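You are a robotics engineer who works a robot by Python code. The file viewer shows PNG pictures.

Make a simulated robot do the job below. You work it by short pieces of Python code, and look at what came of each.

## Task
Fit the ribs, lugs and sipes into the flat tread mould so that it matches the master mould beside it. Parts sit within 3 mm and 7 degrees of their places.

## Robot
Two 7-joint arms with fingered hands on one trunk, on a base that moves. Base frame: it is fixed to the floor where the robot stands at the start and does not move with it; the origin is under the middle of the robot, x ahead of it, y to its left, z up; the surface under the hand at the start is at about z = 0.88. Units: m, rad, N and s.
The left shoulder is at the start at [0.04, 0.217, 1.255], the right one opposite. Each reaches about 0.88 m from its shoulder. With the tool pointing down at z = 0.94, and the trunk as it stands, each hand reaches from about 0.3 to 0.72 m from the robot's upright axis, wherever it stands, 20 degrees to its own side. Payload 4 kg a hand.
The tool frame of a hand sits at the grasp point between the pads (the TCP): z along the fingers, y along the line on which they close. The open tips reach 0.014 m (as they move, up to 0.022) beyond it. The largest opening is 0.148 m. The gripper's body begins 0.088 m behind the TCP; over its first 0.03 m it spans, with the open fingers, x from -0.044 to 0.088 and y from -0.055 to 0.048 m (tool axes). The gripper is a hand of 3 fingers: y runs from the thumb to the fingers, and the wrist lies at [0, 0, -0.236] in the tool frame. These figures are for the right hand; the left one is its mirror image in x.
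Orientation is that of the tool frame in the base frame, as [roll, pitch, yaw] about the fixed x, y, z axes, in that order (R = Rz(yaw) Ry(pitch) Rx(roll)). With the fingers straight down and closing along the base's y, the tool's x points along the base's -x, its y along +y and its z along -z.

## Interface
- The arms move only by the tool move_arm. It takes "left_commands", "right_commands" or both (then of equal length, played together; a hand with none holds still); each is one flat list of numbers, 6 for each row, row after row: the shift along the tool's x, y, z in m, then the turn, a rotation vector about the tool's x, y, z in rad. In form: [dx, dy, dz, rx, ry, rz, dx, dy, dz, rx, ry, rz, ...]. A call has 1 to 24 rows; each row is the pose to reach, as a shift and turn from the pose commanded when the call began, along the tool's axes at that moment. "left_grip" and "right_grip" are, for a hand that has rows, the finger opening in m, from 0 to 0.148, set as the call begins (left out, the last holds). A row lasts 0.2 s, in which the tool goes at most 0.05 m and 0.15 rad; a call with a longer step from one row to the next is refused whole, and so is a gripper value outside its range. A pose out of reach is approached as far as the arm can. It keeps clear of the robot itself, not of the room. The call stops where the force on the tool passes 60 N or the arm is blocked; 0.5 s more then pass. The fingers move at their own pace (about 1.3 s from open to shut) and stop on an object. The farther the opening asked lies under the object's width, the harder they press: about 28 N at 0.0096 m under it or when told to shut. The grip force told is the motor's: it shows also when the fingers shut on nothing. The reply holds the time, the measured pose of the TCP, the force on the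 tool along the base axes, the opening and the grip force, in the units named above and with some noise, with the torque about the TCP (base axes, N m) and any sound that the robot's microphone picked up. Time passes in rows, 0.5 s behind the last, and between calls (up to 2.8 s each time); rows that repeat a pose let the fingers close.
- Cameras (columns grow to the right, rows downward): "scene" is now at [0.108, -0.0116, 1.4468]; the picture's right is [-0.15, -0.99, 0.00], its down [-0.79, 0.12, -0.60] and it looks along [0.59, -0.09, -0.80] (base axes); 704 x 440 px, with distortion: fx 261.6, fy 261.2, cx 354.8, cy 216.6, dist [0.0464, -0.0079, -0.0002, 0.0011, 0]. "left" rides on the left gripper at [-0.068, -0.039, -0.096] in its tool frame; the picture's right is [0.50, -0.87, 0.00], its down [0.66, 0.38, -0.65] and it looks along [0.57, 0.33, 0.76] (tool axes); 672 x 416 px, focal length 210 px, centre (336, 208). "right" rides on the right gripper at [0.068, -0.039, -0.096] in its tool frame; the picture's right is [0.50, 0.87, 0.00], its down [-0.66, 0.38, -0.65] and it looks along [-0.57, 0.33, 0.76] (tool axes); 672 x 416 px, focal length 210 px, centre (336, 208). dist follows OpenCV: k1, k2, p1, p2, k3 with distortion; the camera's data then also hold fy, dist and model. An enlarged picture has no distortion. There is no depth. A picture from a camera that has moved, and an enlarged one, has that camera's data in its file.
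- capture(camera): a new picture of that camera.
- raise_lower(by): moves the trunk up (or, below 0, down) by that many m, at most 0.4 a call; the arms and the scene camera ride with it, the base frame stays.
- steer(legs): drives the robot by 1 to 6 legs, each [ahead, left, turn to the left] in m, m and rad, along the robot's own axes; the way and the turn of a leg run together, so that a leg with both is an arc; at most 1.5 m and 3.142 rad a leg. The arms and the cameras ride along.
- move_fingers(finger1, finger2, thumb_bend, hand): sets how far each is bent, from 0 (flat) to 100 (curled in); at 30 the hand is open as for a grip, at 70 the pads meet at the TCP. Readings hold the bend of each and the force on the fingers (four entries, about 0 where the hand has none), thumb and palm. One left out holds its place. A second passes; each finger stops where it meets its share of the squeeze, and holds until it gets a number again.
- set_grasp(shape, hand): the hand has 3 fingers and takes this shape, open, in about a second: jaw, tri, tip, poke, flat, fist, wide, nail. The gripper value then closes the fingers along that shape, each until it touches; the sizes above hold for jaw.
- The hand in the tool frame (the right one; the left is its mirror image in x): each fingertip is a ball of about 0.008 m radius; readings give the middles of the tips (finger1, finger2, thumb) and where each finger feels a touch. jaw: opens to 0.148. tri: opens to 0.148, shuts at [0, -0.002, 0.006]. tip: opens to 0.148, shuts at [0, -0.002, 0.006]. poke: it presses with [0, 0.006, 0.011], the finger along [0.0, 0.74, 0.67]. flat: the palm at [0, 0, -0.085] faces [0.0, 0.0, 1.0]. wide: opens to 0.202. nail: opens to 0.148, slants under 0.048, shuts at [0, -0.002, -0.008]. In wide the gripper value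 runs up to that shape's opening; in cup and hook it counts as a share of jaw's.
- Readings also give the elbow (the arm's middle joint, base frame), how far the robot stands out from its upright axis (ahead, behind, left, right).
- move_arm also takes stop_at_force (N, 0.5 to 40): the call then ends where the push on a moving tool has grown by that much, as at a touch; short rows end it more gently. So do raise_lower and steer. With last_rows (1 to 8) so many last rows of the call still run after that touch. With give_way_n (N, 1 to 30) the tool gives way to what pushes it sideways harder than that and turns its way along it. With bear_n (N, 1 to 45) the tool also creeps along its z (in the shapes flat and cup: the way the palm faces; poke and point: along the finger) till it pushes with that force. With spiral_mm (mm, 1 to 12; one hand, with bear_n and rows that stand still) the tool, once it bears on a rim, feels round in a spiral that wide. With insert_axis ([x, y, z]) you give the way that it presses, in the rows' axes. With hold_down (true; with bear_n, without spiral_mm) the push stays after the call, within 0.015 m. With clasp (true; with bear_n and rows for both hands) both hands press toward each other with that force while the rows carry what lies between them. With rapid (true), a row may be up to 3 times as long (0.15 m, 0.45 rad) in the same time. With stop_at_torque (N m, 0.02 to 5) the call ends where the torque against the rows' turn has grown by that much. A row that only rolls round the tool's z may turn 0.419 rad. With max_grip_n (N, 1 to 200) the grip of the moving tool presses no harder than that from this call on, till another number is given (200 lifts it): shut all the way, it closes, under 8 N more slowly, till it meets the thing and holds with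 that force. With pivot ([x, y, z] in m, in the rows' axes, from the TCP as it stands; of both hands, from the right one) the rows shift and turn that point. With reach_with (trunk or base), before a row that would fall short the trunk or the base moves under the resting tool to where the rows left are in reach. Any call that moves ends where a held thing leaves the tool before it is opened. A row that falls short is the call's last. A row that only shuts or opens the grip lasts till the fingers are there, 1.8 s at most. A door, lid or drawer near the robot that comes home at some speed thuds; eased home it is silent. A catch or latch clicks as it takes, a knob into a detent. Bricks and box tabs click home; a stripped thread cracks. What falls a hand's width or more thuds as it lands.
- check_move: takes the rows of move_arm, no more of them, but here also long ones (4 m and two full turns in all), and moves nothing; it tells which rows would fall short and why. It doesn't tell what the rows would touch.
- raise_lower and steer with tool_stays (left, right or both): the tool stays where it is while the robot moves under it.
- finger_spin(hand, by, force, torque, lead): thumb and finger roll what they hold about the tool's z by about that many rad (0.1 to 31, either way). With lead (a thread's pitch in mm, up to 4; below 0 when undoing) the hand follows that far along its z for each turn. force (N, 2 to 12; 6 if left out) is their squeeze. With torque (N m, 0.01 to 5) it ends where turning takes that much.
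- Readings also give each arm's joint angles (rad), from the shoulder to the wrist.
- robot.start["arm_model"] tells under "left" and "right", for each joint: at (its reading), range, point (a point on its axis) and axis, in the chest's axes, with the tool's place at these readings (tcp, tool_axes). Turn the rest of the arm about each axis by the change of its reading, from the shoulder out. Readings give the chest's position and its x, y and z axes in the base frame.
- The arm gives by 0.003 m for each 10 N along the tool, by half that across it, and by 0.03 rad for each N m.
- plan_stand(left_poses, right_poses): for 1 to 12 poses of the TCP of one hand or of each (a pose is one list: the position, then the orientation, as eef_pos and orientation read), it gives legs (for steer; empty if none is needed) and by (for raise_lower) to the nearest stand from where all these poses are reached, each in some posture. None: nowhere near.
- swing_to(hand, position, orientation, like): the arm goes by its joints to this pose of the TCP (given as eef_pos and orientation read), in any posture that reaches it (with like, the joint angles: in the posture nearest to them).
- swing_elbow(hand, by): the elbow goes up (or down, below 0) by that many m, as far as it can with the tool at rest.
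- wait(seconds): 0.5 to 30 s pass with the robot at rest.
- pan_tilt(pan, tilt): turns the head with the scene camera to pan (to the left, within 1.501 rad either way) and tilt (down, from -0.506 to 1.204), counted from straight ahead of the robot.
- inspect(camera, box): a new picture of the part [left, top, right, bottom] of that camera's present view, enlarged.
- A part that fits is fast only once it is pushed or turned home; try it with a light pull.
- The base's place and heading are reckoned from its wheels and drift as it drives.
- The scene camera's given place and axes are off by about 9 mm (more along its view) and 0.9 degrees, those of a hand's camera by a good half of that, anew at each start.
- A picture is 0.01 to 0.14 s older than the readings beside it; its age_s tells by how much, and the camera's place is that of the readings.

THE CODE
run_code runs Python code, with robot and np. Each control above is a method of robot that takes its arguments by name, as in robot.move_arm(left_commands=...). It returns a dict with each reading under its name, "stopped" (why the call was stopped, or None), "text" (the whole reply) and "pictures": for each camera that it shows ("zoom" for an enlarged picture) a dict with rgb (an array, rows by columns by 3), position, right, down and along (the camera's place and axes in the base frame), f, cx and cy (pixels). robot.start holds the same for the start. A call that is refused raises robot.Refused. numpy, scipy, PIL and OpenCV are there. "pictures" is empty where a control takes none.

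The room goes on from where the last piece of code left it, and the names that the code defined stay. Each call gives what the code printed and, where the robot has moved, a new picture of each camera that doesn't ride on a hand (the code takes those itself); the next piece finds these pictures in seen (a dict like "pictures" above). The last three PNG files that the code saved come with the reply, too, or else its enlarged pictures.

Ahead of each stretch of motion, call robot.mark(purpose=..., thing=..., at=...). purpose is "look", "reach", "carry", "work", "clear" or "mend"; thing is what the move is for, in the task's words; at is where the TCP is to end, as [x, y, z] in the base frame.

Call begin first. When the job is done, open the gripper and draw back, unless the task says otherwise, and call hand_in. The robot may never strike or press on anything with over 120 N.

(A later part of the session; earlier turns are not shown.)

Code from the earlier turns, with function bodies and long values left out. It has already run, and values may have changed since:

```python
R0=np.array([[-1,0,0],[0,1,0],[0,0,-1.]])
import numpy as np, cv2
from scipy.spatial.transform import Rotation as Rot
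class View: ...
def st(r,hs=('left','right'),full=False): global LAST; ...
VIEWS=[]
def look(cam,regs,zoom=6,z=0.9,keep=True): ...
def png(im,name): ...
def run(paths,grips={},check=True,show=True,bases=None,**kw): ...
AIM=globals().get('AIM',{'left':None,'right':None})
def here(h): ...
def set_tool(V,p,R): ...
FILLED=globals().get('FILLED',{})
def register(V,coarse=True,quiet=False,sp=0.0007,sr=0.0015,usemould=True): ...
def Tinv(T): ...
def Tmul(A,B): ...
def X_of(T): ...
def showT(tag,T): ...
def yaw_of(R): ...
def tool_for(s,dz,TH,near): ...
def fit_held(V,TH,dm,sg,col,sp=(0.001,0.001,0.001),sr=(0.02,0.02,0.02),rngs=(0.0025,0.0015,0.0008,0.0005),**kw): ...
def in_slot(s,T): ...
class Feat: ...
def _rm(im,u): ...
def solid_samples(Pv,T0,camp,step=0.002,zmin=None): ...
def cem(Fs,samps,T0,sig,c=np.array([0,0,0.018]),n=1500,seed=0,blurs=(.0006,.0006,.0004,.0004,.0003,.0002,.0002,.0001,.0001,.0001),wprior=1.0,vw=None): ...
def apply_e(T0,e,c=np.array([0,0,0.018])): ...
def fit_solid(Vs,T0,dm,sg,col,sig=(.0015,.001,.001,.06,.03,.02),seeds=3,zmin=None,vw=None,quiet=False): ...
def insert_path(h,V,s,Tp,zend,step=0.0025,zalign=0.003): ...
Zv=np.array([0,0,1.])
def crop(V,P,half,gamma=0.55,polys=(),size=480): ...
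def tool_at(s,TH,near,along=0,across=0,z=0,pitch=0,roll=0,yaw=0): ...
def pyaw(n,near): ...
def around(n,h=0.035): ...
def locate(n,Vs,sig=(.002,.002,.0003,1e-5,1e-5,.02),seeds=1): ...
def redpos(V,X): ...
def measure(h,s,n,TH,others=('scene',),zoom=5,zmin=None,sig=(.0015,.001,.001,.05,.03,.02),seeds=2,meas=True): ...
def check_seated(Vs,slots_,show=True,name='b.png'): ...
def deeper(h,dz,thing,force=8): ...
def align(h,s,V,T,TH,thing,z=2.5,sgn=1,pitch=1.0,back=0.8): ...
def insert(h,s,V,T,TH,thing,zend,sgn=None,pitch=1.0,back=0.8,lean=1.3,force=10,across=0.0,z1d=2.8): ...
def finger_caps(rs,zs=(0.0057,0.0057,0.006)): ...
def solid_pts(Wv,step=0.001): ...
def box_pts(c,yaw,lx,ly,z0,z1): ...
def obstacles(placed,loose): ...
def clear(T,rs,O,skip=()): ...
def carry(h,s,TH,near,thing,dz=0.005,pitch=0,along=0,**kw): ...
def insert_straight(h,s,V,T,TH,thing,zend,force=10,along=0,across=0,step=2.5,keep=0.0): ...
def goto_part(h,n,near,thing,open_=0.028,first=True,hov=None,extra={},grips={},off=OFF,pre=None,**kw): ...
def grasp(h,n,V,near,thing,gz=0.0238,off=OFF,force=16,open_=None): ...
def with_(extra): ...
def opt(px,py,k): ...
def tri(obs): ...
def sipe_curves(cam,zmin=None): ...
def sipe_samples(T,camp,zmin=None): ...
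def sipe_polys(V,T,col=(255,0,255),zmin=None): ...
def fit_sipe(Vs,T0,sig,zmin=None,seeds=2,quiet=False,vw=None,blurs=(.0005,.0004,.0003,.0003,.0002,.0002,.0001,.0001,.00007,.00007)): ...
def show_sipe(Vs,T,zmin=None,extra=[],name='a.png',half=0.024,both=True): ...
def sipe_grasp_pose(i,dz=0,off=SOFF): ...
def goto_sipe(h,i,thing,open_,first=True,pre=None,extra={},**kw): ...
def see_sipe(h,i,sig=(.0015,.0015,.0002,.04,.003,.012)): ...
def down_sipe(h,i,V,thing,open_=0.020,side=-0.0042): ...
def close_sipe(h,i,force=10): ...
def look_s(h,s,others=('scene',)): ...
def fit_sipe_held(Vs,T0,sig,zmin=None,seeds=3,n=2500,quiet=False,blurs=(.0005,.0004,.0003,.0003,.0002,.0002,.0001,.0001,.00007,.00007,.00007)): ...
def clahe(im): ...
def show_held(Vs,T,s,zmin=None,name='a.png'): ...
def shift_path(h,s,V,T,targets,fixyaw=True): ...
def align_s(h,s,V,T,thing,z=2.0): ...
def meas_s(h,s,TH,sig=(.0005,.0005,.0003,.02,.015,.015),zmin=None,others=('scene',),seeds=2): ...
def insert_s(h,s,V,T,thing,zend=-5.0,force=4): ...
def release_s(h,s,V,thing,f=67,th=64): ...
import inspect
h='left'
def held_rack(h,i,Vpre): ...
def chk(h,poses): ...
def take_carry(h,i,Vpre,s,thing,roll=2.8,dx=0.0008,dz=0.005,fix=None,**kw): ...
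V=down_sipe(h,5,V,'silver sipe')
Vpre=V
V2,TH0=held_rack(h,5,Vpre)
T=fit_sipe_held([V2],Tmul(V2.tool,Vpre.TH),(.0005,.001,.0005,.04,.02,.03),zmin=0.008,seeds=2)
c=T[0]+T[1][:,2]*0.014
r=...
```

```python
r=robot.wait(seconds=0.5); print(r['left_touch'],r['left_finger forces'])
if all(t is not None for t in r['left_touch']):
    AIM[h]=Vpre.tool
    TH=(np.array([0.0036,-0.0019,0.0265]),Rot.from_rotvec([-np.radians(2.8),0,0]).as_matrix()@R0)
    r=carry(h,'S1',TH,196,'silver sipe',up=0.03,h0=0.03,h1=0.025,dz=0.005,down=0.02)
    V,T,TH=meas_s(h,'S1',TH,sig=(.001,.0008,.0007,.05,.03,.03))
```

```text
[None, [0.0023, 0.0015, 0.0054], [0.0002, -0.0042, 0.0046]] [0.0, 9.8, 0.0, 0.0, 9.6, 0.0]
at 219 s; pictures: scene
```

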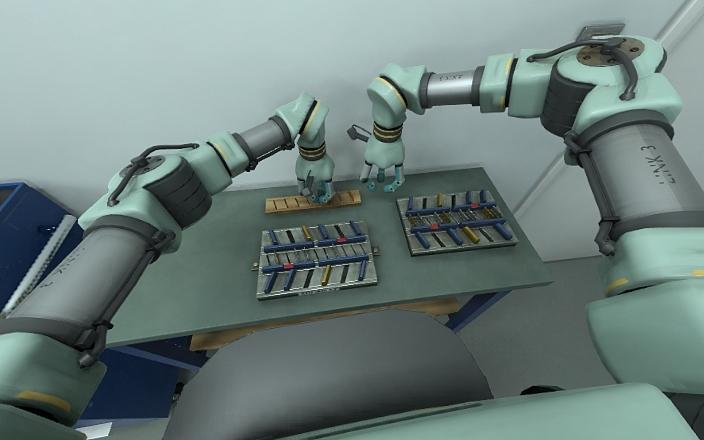

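```python
AIM[h]=Vpre.tool; p,R=here(h)
robot.mark(purpose='carry',thing='silver sipe',at=list(p+Zv*0.012))
r=run({h:[(p+Zv*0.004,R),(p+Zv*0.012,R)]},max_grip_n=13); print(r['left_touch'])
V2=look(h,[((0.63,0.675),(-0.012,0.018))],zoom=6); set_tool(V2,*here(h)) if False else None
T=fit_sipe_held([V2],Tmul(V2.tool,(np.array([0.0036,-0.0019,0.0265]),Rot.from_rotvec([-np.radians(2.8),0,0]).as_matrix()@R0)),(.0007,.001,.0004,.05,.03,.06),seeds=2)
TH=Tmul(Tinv(V2.tool),T); showT('TH',TH)
c=T[0]+T[1][:,2]*0.014
png(np.hstack([crop(V2,c,0.023,gamma=0.8,polys=sipe_polys(V2,T),size=700),crop(V2,c,0.023,gamma=0.8,size=700)]),'a.png')
```

```text
t 220.2 stopped: None
left [6.510e+02 1.000e-01 9.227e+02] rpy [-2.1000e-01  6.0000e-02 -1.6459e+02] F [-0.4, 0.3, -0.1] T [0.0, 0.01, 0.0] w 0.0027 g 13.3
  tips [[-0.0058, 0.0043, 0.0041], [0.0054, 0.0038, 0.0045], [0.0001, -0.0089, 0.0065]] bend [71.0, 71.0, 69.0] ff [10.9, 13.2, 0.0, 0.0, 13.0, 0.0] q [1.353, 0.059, -1.436, 1.019, -2.431, 1.892, 2.18]
  | left joints allow a turn about the tool's z of: [5.236, -1.047]
[[-0.0032, 0.0015, 0.0056], [0.0037, 0.0009, 0.0047], [-0.0004, -0.0039, 0.0046]]
Traceback (most recent call last):
  File "code118", line 5, in <module>
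    T=fit_sipe_held([V2],Tmul(V2.tool,(np.array([0.0036,-0.0019,0.0265]),Rot.from_rotvec([-np.radians(2.8),0,0]).as_matrix()@R0)),(.0007,.001,.0004,.05,.03,.06),seeds=2)
                              ^^^^^^^
AttributeError: 'View' object has no attribute 'tool'
at 220 s; pictures: scene, 1821_zoom.png, 1822_zoom.png
```

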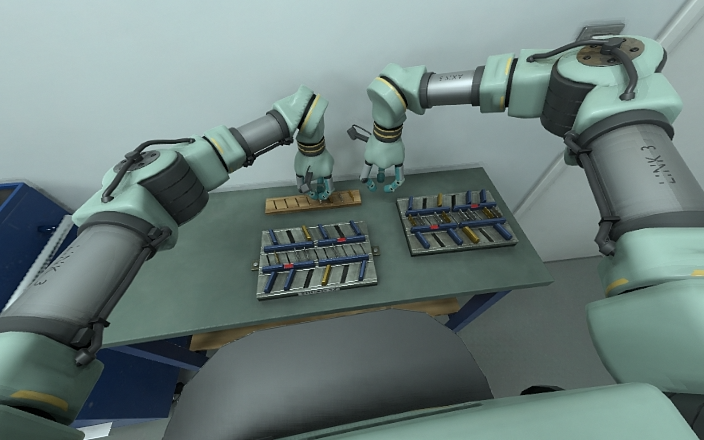

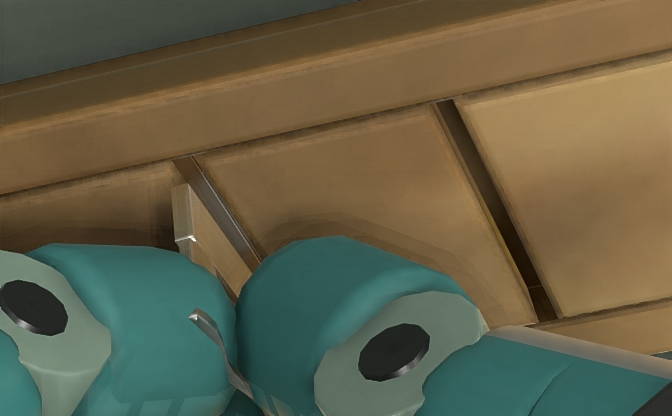

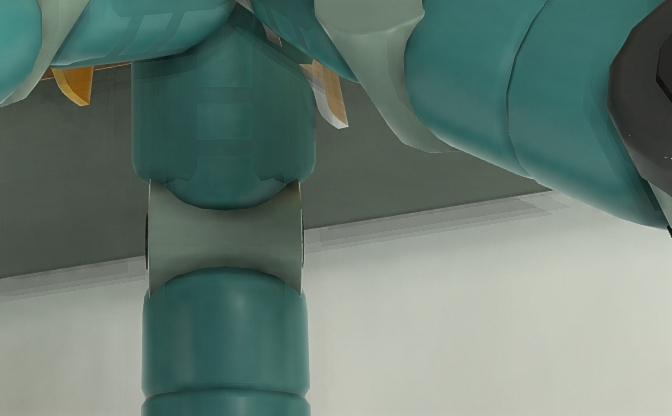

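```python
register(V2,usemould=False,quiet=True)
T=fit_sipe_held([V2],Tmul(V2.tool,(np.array([0.0036,-0.0019,0.0265]),Rot.from_rotvec([-np.radians(2.8),0,0]).as_matrix()@R0)),(.0007,.001,.0004,.05,.02,.03),seeds=2)
THm=Tmul(Tinv(V2.tool),T); showT('TH',THm)
c=T[0]+T[1][:,2]*0.014
png(np.hstack([crop(V2,c,0.023,gamma=0.8,polys=sipe_polys(V2,T),size=700),crop(V2,c,0.023,gamma=0.8,size=700)]),'b.png')
rv=np.degrees(Rot.from_matrix(R0.T@THm[1]).as_rotvec()); print(rv)
assert np.abs(rv).max()<6 and np.linalg.norm(THm[0]-[0.0036,-0.0019,0.0265])<0.002
TH=(THm[0],Rot.from_rotvec([-np.radians(np.clip(rv[0],1.5,4)),0,0]).as_matrix()@R0)
r=carry(h,'S1',TH,196,'silver sipe',up=0.018,h0=0.018,h1=0.025,dz=0.0055,down=0.02)
V,T,TH=meas_s(h,'S1',THm,sig=(.001,.0008,.0007,.05,.03,.03))
```

```text
try 116.6 [0.3  0.04 0.28] [ 0.32 -2.15  1.23]
  try 116.5 [0.29 0.05 0.26] [ 0.31 -2.16  1.23]
TH [ 2.55 -1.75 26.2 ] rot [ 3.12 -2.18  1.17]
[ 3.1167384  -2.18237092  1.17227106]
rows 10 turn 1
t 222.7 stopped: None
left [476.5 127.2 932.6] rpy [-2.780e+00 -1.100e-01 -1.635e+02] F [0.2, -0.5, -0.5] T [0.03, 0.01, -0.01] w 0.0023 g 12.4
  tips [[-0.0058, 0.0043, 0.0041], [0.0062, 0.0031, 0.0044], [0.0001, -0.0089, 0.0065]] bend [71.0, 71.0, 69.0] ff [11.7, 13.6, 0.0, 0.0, 14.6, 0.0] q [1.279, 0.571, -1.456, 2.032, -2.51, 2.079, 2.594]
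  | left joints allow a turn about the tool's z of: [6.109, -0.698]
reg left n 146 med 0.072 corr [ 0.2  0.2 -0.6  0.8 -0.8 -1.5] tool [476.81 127.19 932.05] [-2.8200e+00 -6.0000e-02 -1.6357e+02]
reg scene n 216 med 0.206 corr [-0.  -0.   0.2 -0.1  0.2 -0.1] tool [ 167.76  -12.64 1440.64] 
  try 167.8 [-0.35 -0.45 -0.14] [-0.04 -0.74  0.53]
  try 167.8 [-0.34 -0.45 -0.13] [-0.03 -0.72  0.53]
against slot S1 along/across/up mm [-1.6   0.67  4.38] roll/pitch/yaw [-0.27  2.95  2.2 ]
TH [ 2.62 -2.2  26.37] rot [ 3.08 -2.94  1.68]
at 223 s; pictures: scene, b.png, a.png
```

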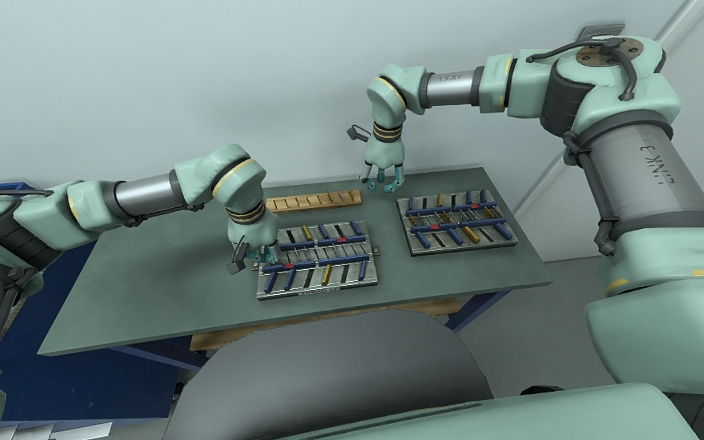

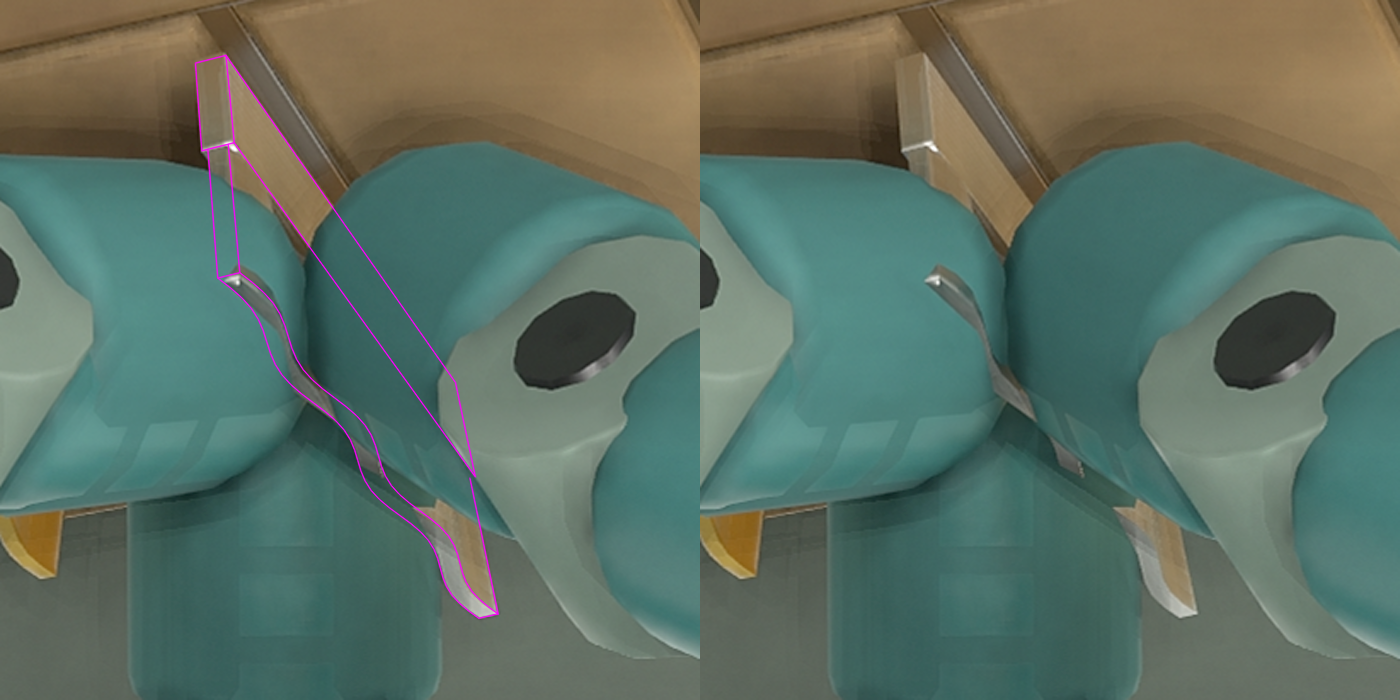

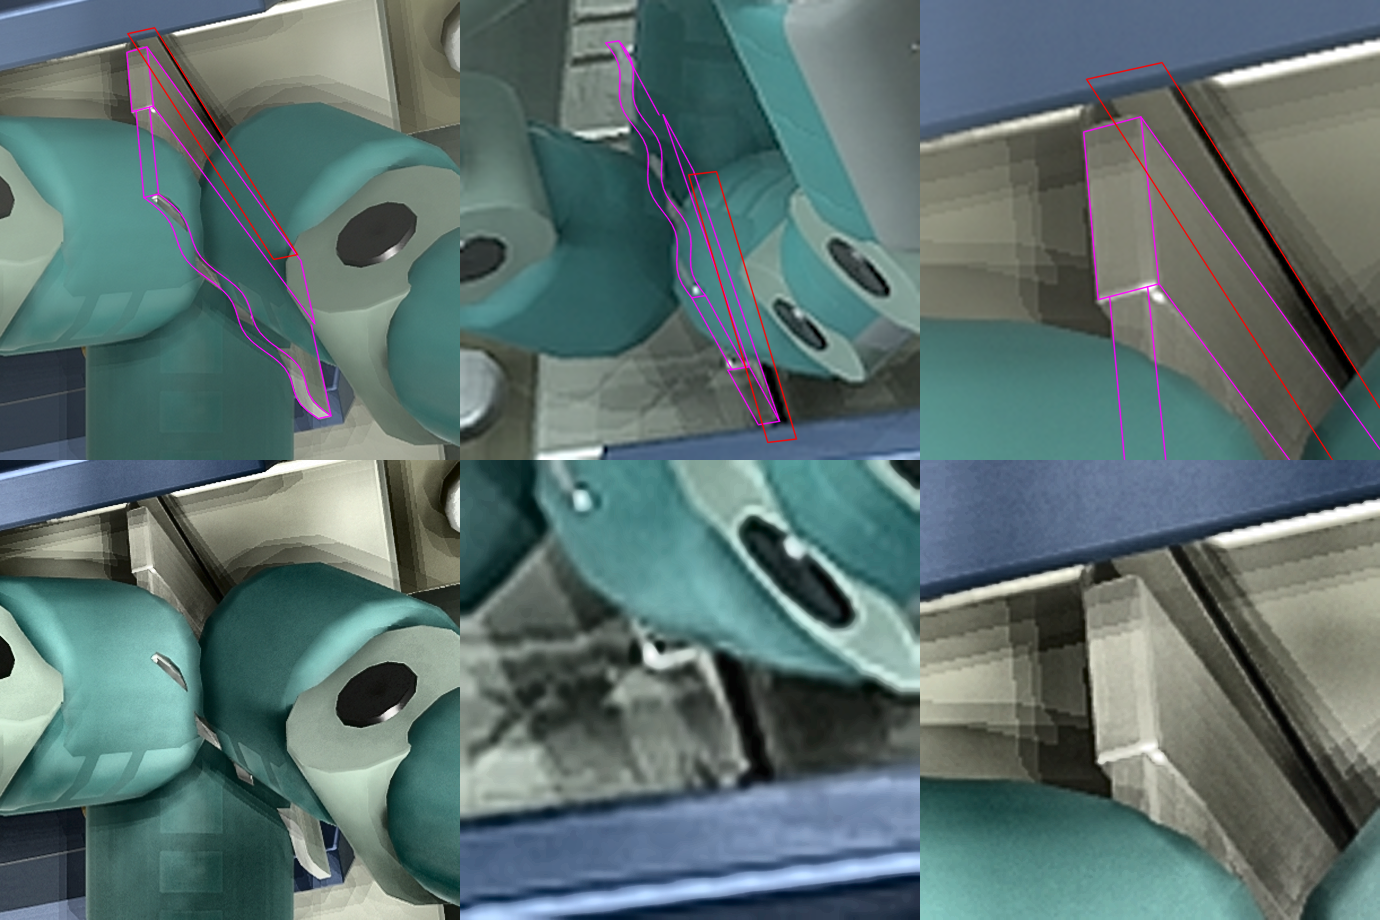

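```python
Vs=[VIEWS[-2],VIEWS[-1]]; print([v.cam for v in Vs])
for it in range(2):
    T=fit_sipe_held(Vs,T,(.0008,.0006,.0008,.04,.04,.03),seeds=3); in_slot('S1',T)
TH=Tmul(Tinv(V.tool),T); showT('TH',TH); show_held(Vs,T,'S1')
c=T[0]+T[1][:,2]*0.012
png(np.hstack([crop(Vs[0],c,0.023,gamma=0.8,polys=sipe_polys(Vs[0],T),size=800),crop(Vs[1],c,0.023,gamma=0.8,polys=sipe_polys(Vs[1],T),size=800)]),'b.png')
```

```text
['left', 'scene']
  try 171.2 [-0.    0.   -0.03] [-0.03 -0.13 -0.01]
  try 171.2 [-0.01  0.01 -0.04] [-0.03 -0.13 -0.01]
  try 171.1 [-0.01  0.01 -0.04] [-0.04 -0.13 -0.01]
against slot S1 along/across/up mm [-1.65  0.68  4.35] roll/pitch/yaw [-0.24  3.08  2.19]
  try 171.2 [-0.01  0.   -0.02] [ 0.02 -0.01 -0.02]
  try 171.1 [-0.01  0.   -0.02] [ 0.02 -0.03 -0.02]
  try 171.1 [-0.01  0.   -0.01] [ 0.02 -0.02 -0.02]
against slot S1 along/across/up mm [-1.64  0.67  4.34] roll/pitch/yaw [-0.27  3.09  2.17]
TH [ 2.58 -2.2  26.41] rot [ 3.07 -3.08  1.65]
at 223 s; pictures: a.png, b.png
```

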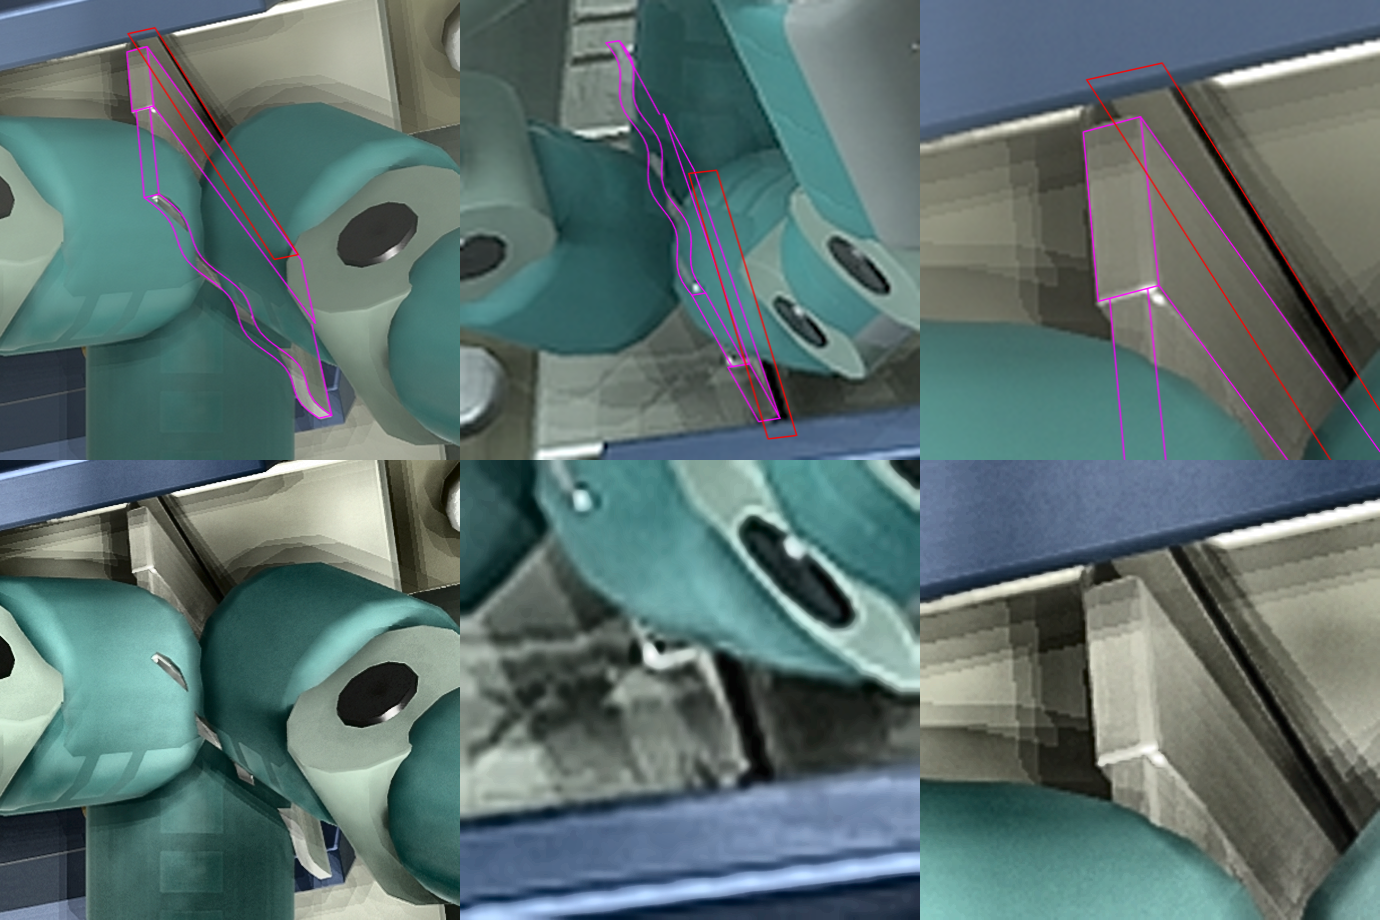

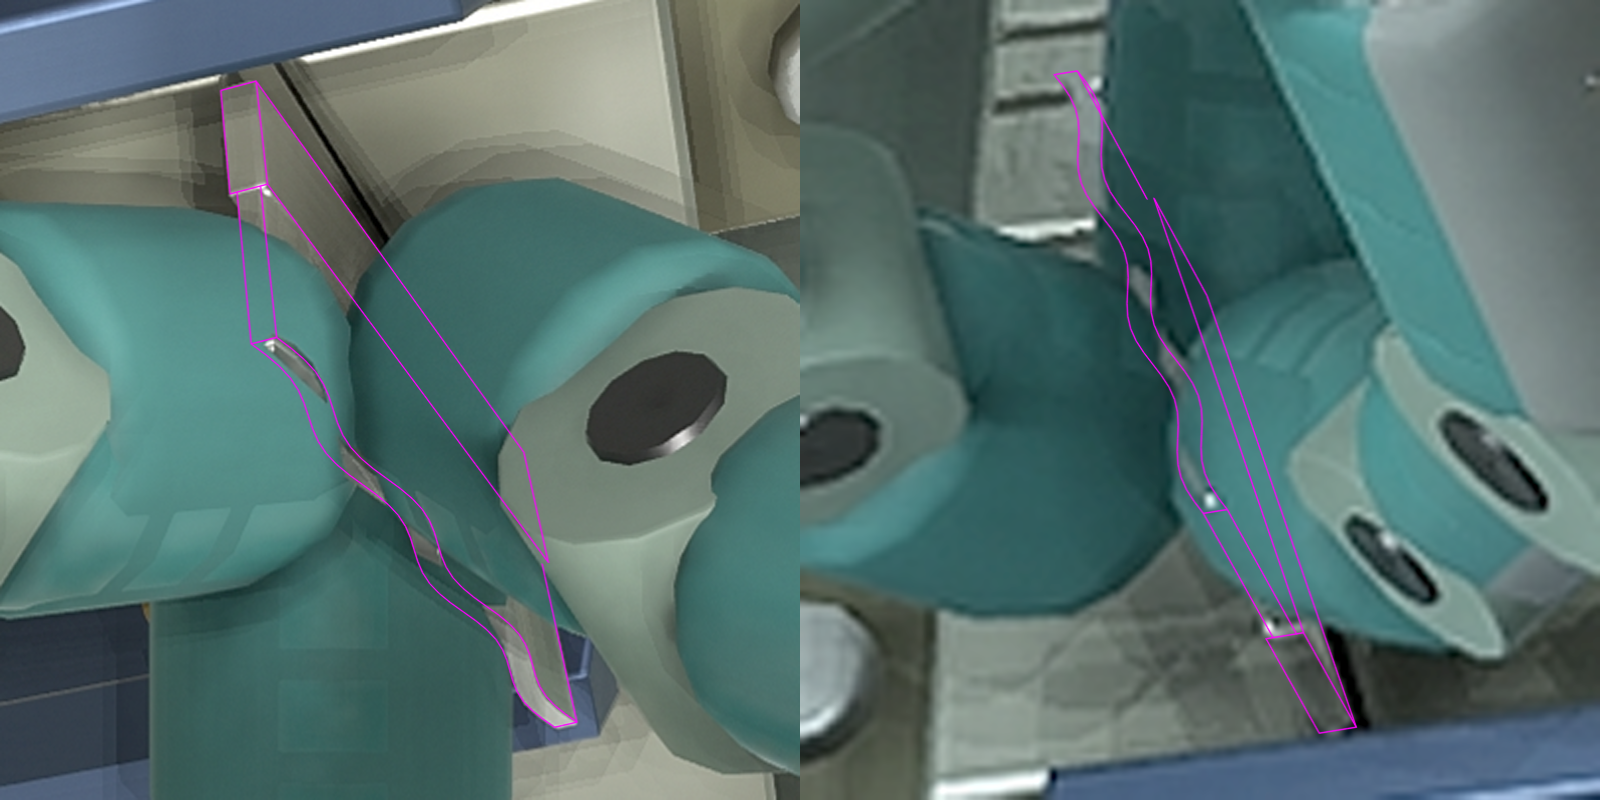

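```python
def align_full(h,s,V,T,thing,z=2.0,pitch=0.0,roll=None):
    q,rv=in_slot(s,T); q=q*1e3; TH=Tmul(Tinv(V.tool),T); AIM[h]=V.tool; path=[]
    ro=rv[0] if roll is None else roll
    for ul,u in ((0.8,0.25),(1,0.65),(1,1)):
        path.append(tool_at(s,TH,196,along=q[0]*(1-ul),across=q[1]*(1-ul),z=q[2]+(z-q[2])*u,pitch=rv[1]+(pitch-rv[1])*ul,roll=rv[0]+(ro-rv[0])*ul,yaw=rv[2]*(1-ul)))
    for p,R in path: print(np.round((p-V.tool[0])*1e3,2),np.round(np.degrees(Rot.from_matrix(R@V.tool[1].T).as_rotvec()),2))
    assert np.linalg.norm(path[-1][0]-V.tool[0])<0.008
    robot.mark(purpose='carry',thing=thing,at=list(path[-1][0])); return run({h:path},show=False)
r=align_full(h,'S1',V,T,'silver sipe',z=2.2,pitch=0.6)
V,T,TH=meas_s(h,'S1',TH,sig=(.0006,.0006,.0005,.03,.03,.03))
```

```text
against slot S1 along/across/up mm [-1.64  0.67  4.34] roll/pitch/yaw [-0.27  3.09  2.17]
[ 0.41 -0.34 -0.64] [ 0.54 -1.92 -1.73]
[ 0.51 -0.42 -1.53] [ 0.68 -2.4  -2.17]
[ 0.51 -0.42 -2.27] [ 0.68 -2.4  -2.17]
t 223.6 stopped: None
left [477.9 127.6 930.3] rpy [  -2.96    2.23 -165.68] F [0.5, -0.3, 0.4] T [-0.04, 0.01, 0.01] w 0.0022 g 13.0
  | left joints allow a turn about the tool's z of: [6.109, -0.698]
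reg left n 130 med 0.071 corr [-0.8 -0.9 -0.5  0.6 -0.6 -1.2] tool [477.34 126.81 930.04] [  -2.96    2.3  -165.75]
reg scene n 222 med 0.221 corr [-0.1  0.   0.4 -0.1  0.2 -0.2] tool [ 167.41  -12.39 1440.76] 
  try 174.0 [-0.24 -0.12 -0.05] [ 0.02  0.22 -0.3 ]
  try 173.9 [-0.26 -0.12 -0.07] [ 0.04  0.22 -0.31]
against slot S1 along/across/up mm [0.29 0.21 2.39] roll/pitch/yaw [-0.15  0.51 -0.31]
TH [ 2.89 -2.32 26.49] rot [ 3.09 -2.85  1.36]
at 224 s; pictures: scene, a.png
```

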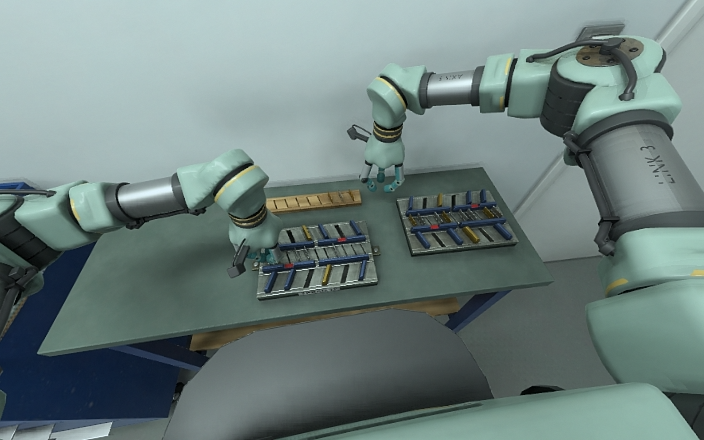

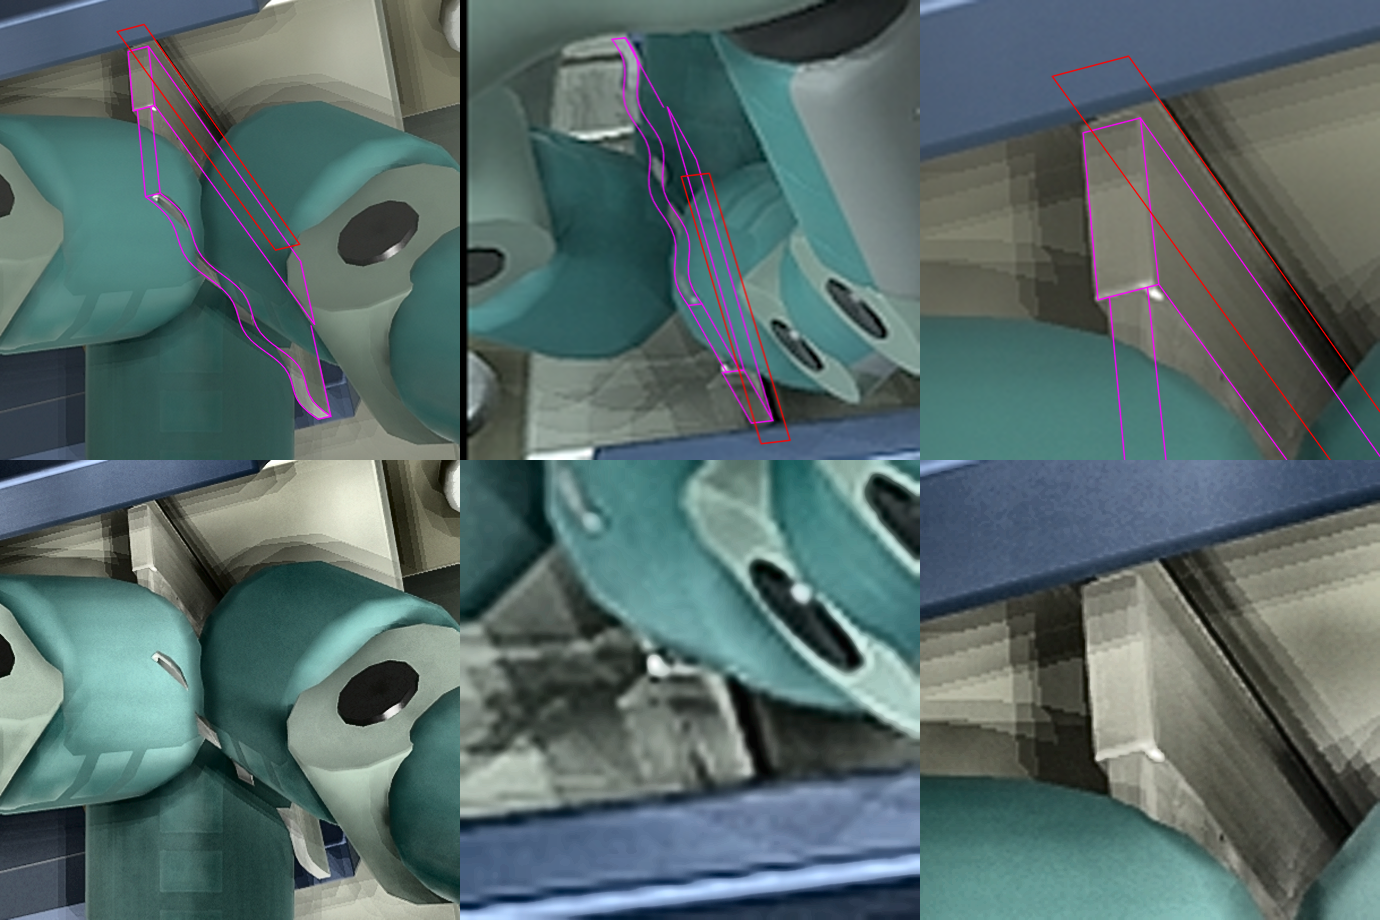

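```python
r=insert_s(h,'S1',V,T,'silver sipe',zend=-5.0); FILLED['S1']='k5'
V,T,TH=meas_s(h,'S1',TH,sig=(.0007,.0007,.0005,.04,.04,.02),zmin=0.007)
```

```text
against slot S1 along/across/up mm [0.29 0.21 2.39] roll/pitch/yaw [-0.15  0.51 -0.31]
against slot S1 along/across/up mm [0.29 0.21 2.39] roll/pitch/yaw [-0.15  0.51 -0.31]
t 224.8 stopped: None
left [477.  126.2 924.1] rpy [  -2.73    2.64 -165.73] F [1.5, -0.1, 0.1] T [0.03, -0.01, 0.01] w 0.0025 g 12.9
  tips [[-0.0053, 0.0037, 0.0051], [0.0061, 0.0026, 0.0065], [-0.0001, -0.0098, 0.0061]] bend [71.0, 71.0, 69.0] ff [12.1, 12.6, 0.0, 0.0, 15.1, 0.0] q [1.271, 0.565, -1.489, 2.065, -2.569, 2.061, 2.606]
  | left joints allow a turn about the tool's z of: [6.109, -0.698]
  touch [[-0.003, 0.0004, 0.0045], [0.0042, 0.0001, 0.006], [-0.0005, -0.0049, 0.0059]]
reg left n 117 med 0.064 corr [-0.5 -0.3 -0.5  1.  -0.6 -0.4] tool [476.66 125.98 922.91] [  -2.8     2.66 -165.8 ]
reg scene n 223 med 0.231 corr [-0.1  0.   0.4  0.   0.2 -0.2] tool [ 167.69  -12.39 1440.7 ] 
  try 129.3 [-0.18 -0.21  0.08] [0.19 0.9  0.07]
  try 129.2 [-0.17 -0.21  0.09] [0.18 0.9  0.07]
against slot S1 along/across/up mm [ 0.07 -0.35 -4.63] roll/pitch/yaw [-0.51 -0.75 -0.3 ]
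TH [ 3.39 -2.48 26.44] rot [ 3.27 -1.94  1.45]
at 225 s; pictures: scene, a.png
```

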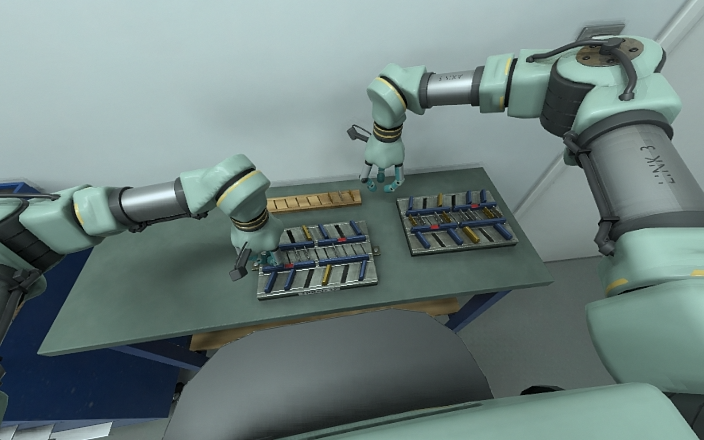

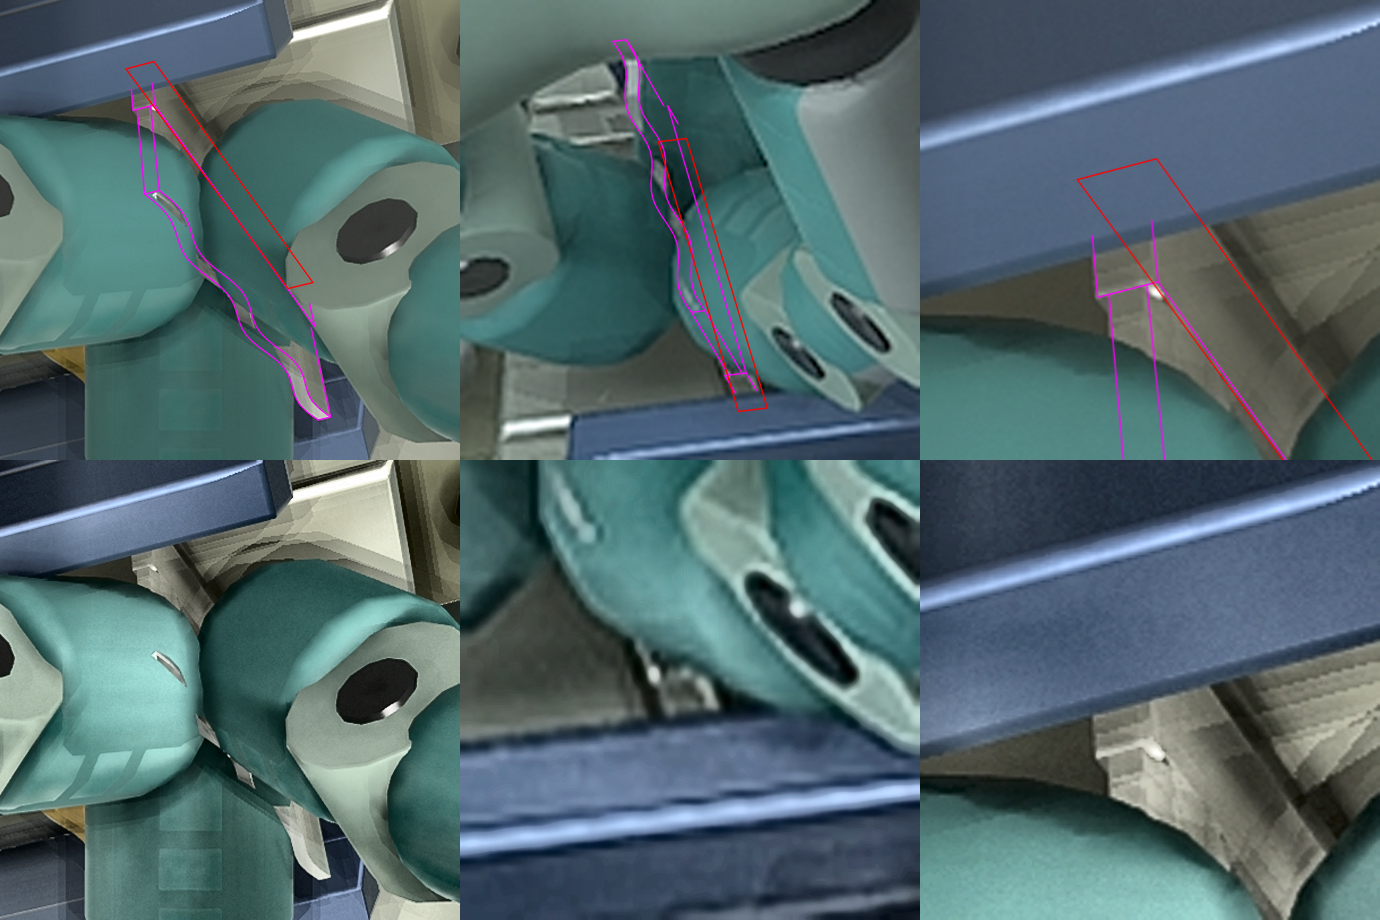

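```python
V,T=release_s(h,'S1',V,'silver sipe')
```

```text
t 226.1 stopped: None
left [476.6 125.9 924.2] rpy [  -2.61    2.64 -165.73] F [-0.8, -0.2, 0.6] T [0.01, -0.01, 0.01] w 0.0126 g 0.7
  tips [[-0.0108, 0.0068, 0.0061], [0.0116, 0.0067, 0.0056], [0.0002, -0.0197, 0.0065]] bend [68.0, 67.0, 64.0] ff [0.7, 0.0, 0.1, 0.0, 0.0, 0.1] q [1.271, 0.565, -1.487, 2.065, -2.567, 2.061, 2.606]
  touch [[-0.024, 0.0089, 0.0033], None, None]
reg left n 117 med 0.071 corr [-0.6 -0.3 -0.5  1.1 -0.6 -0. ] tool [476.2  125.67 922.97] [  -2.73    2.63 -165.78]
reg scene n 223 med 0.222 corr [-0.1  0.   0.4 -0.   0.2 -0.1] tool [ 167.39  -12.57 1440.78] 
  try 272.9 [-0.14  0.64 -1.35] [-1.5  -0.65 -0.58]
  try 272.8 [-0.14  0.64 -1.34] [-1.5  -0.65 -0.57]
against slot S1 along/across/up mm [ 0.08  0.12 -9.34] roll/pitch/yaw [-1.5  -0.65 -0.58]
at 226 s; pictures: scene, a.png
```

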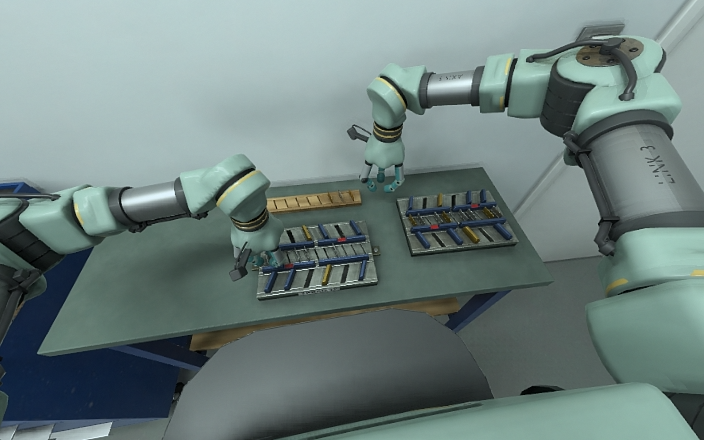

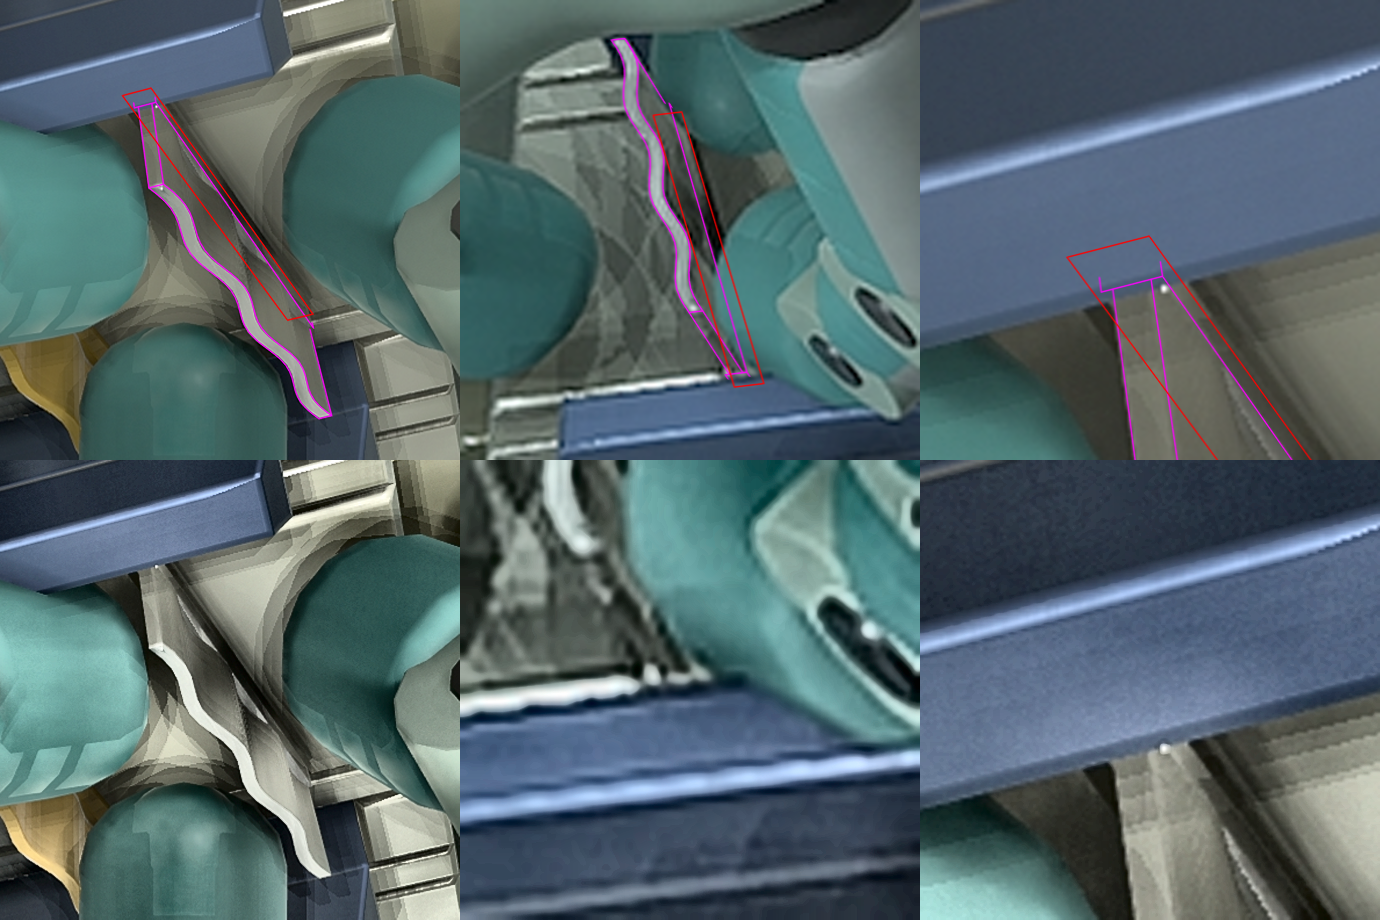

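```python
U=look('scene',[((0.62,0.82),(-0.3,0.2))],zoom=4); register(U,quiet=True)
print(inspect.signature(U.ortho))
# left camera picture from the rack shows the table's back edge
Vr=[v for v in VIEWS if v.cam=='left' and hasattr(v,'tool') and v.tool[0][0]>0.64][-2]
Wd=View('left',[Vr.raw]); Wd.d=Vr.d.copy()
try:
    im=Wd.ortho((0.68,0.82),(-0.12,0.10),0.88,0.0002)
except Exception as e:
    print('err',e)
print(type(im), getattr(im,'shape',None))
```

```text
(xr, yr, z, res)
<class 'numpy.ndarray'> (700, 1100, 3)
at 226 s; pictures: 1932_zoom.png, 1933_zoom.png
```

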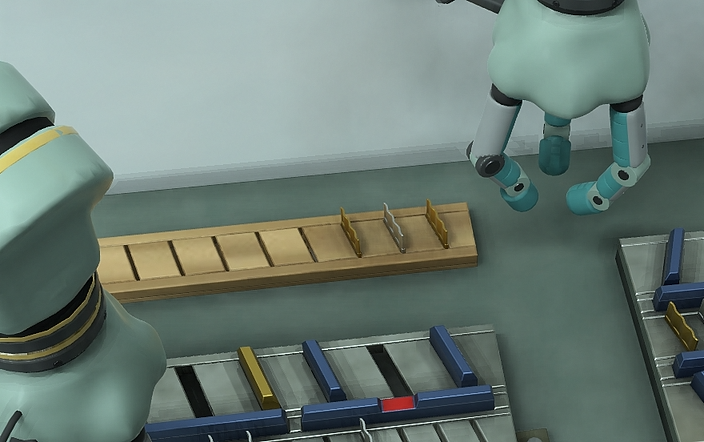

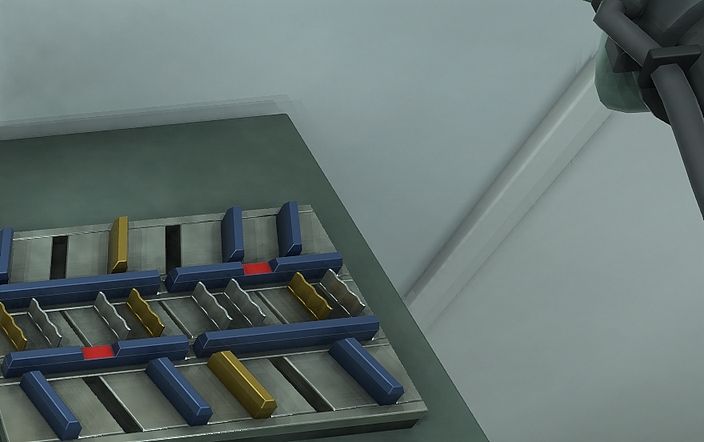

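```python
a=Wd.ortho((0.68,0.82),(-0.12,0.10),0.88,0.0002); b=U.ortho((0.68,0.82),(-0.12,0.10),0.88,0.0002)
png(np.vstack([a,b]),'a.png')
# side view of the right camera: project candidate points
p,R=here('right'); cp=p+R@np.array([0.068,-0.039,-0.096]); print('cam',cp)
U2=look('scene',[((0.62,0.80),(-0.2,-0.04))],zoom=6,z=1.06,keep=False); U2.d=U.d.copy()
pol=[]
for d in (0.0,0.02,0.04):
    pol.append(np.array([[cp[0]+d,cp[1]-0.03,cp[2]+0.015],[cp[0]+d,cp[1]+0.05,cp[2]+0.015]]))
im=crop(U2,cp+[0,0,0.015],0.07,gamma=0.7,size=800); png(im,'b.png')
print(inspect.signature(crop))
```

```text
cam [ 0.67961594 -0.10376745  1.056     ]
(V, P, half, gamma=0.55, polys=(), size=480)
at 226 s; pictures: a.png, b.png
```

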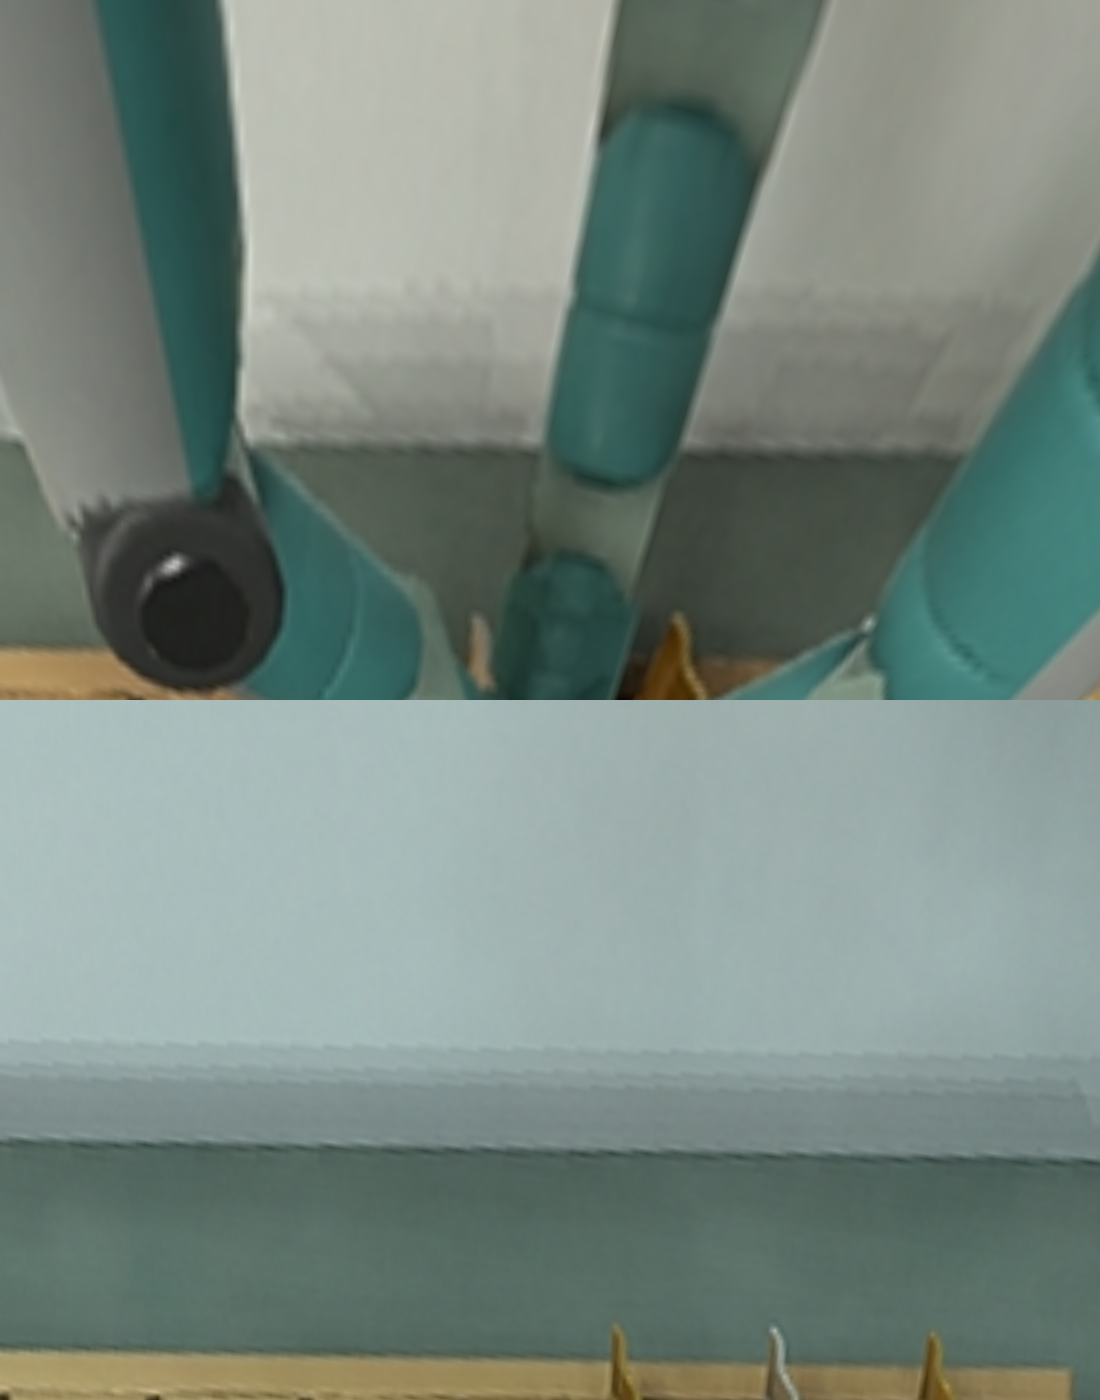

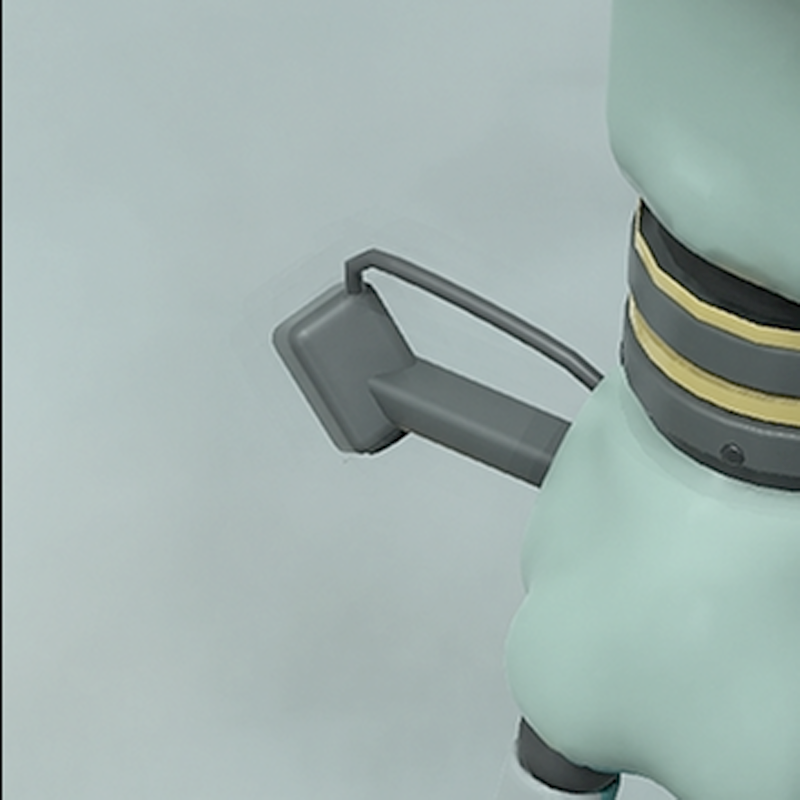

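```python
U3=look('scene',[((0.5,0.95),(-1.6,-0.9))],zoom=5,z=0.02,keep=False); U3.d=U.d.copy()
a=U3.ortho((0.55,0.95),(-1.65,-0.85),0.0,0.0006)
a=a.copy()
for x in np.arange(0.6,0.95,0.05):
    yy=int((0.95-x)/0.0006); cv2.line(a,(0,yy),(40,yy),(255,0,0),1); cv2.putText(a,'%.2f'%x,(45,yy+5),0,0.6,(255,0,0),1)
png(a,'a.png')
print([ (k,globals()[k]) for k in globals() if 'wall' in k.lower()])
```

```text
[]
at 226 s; pictures: a.png
```

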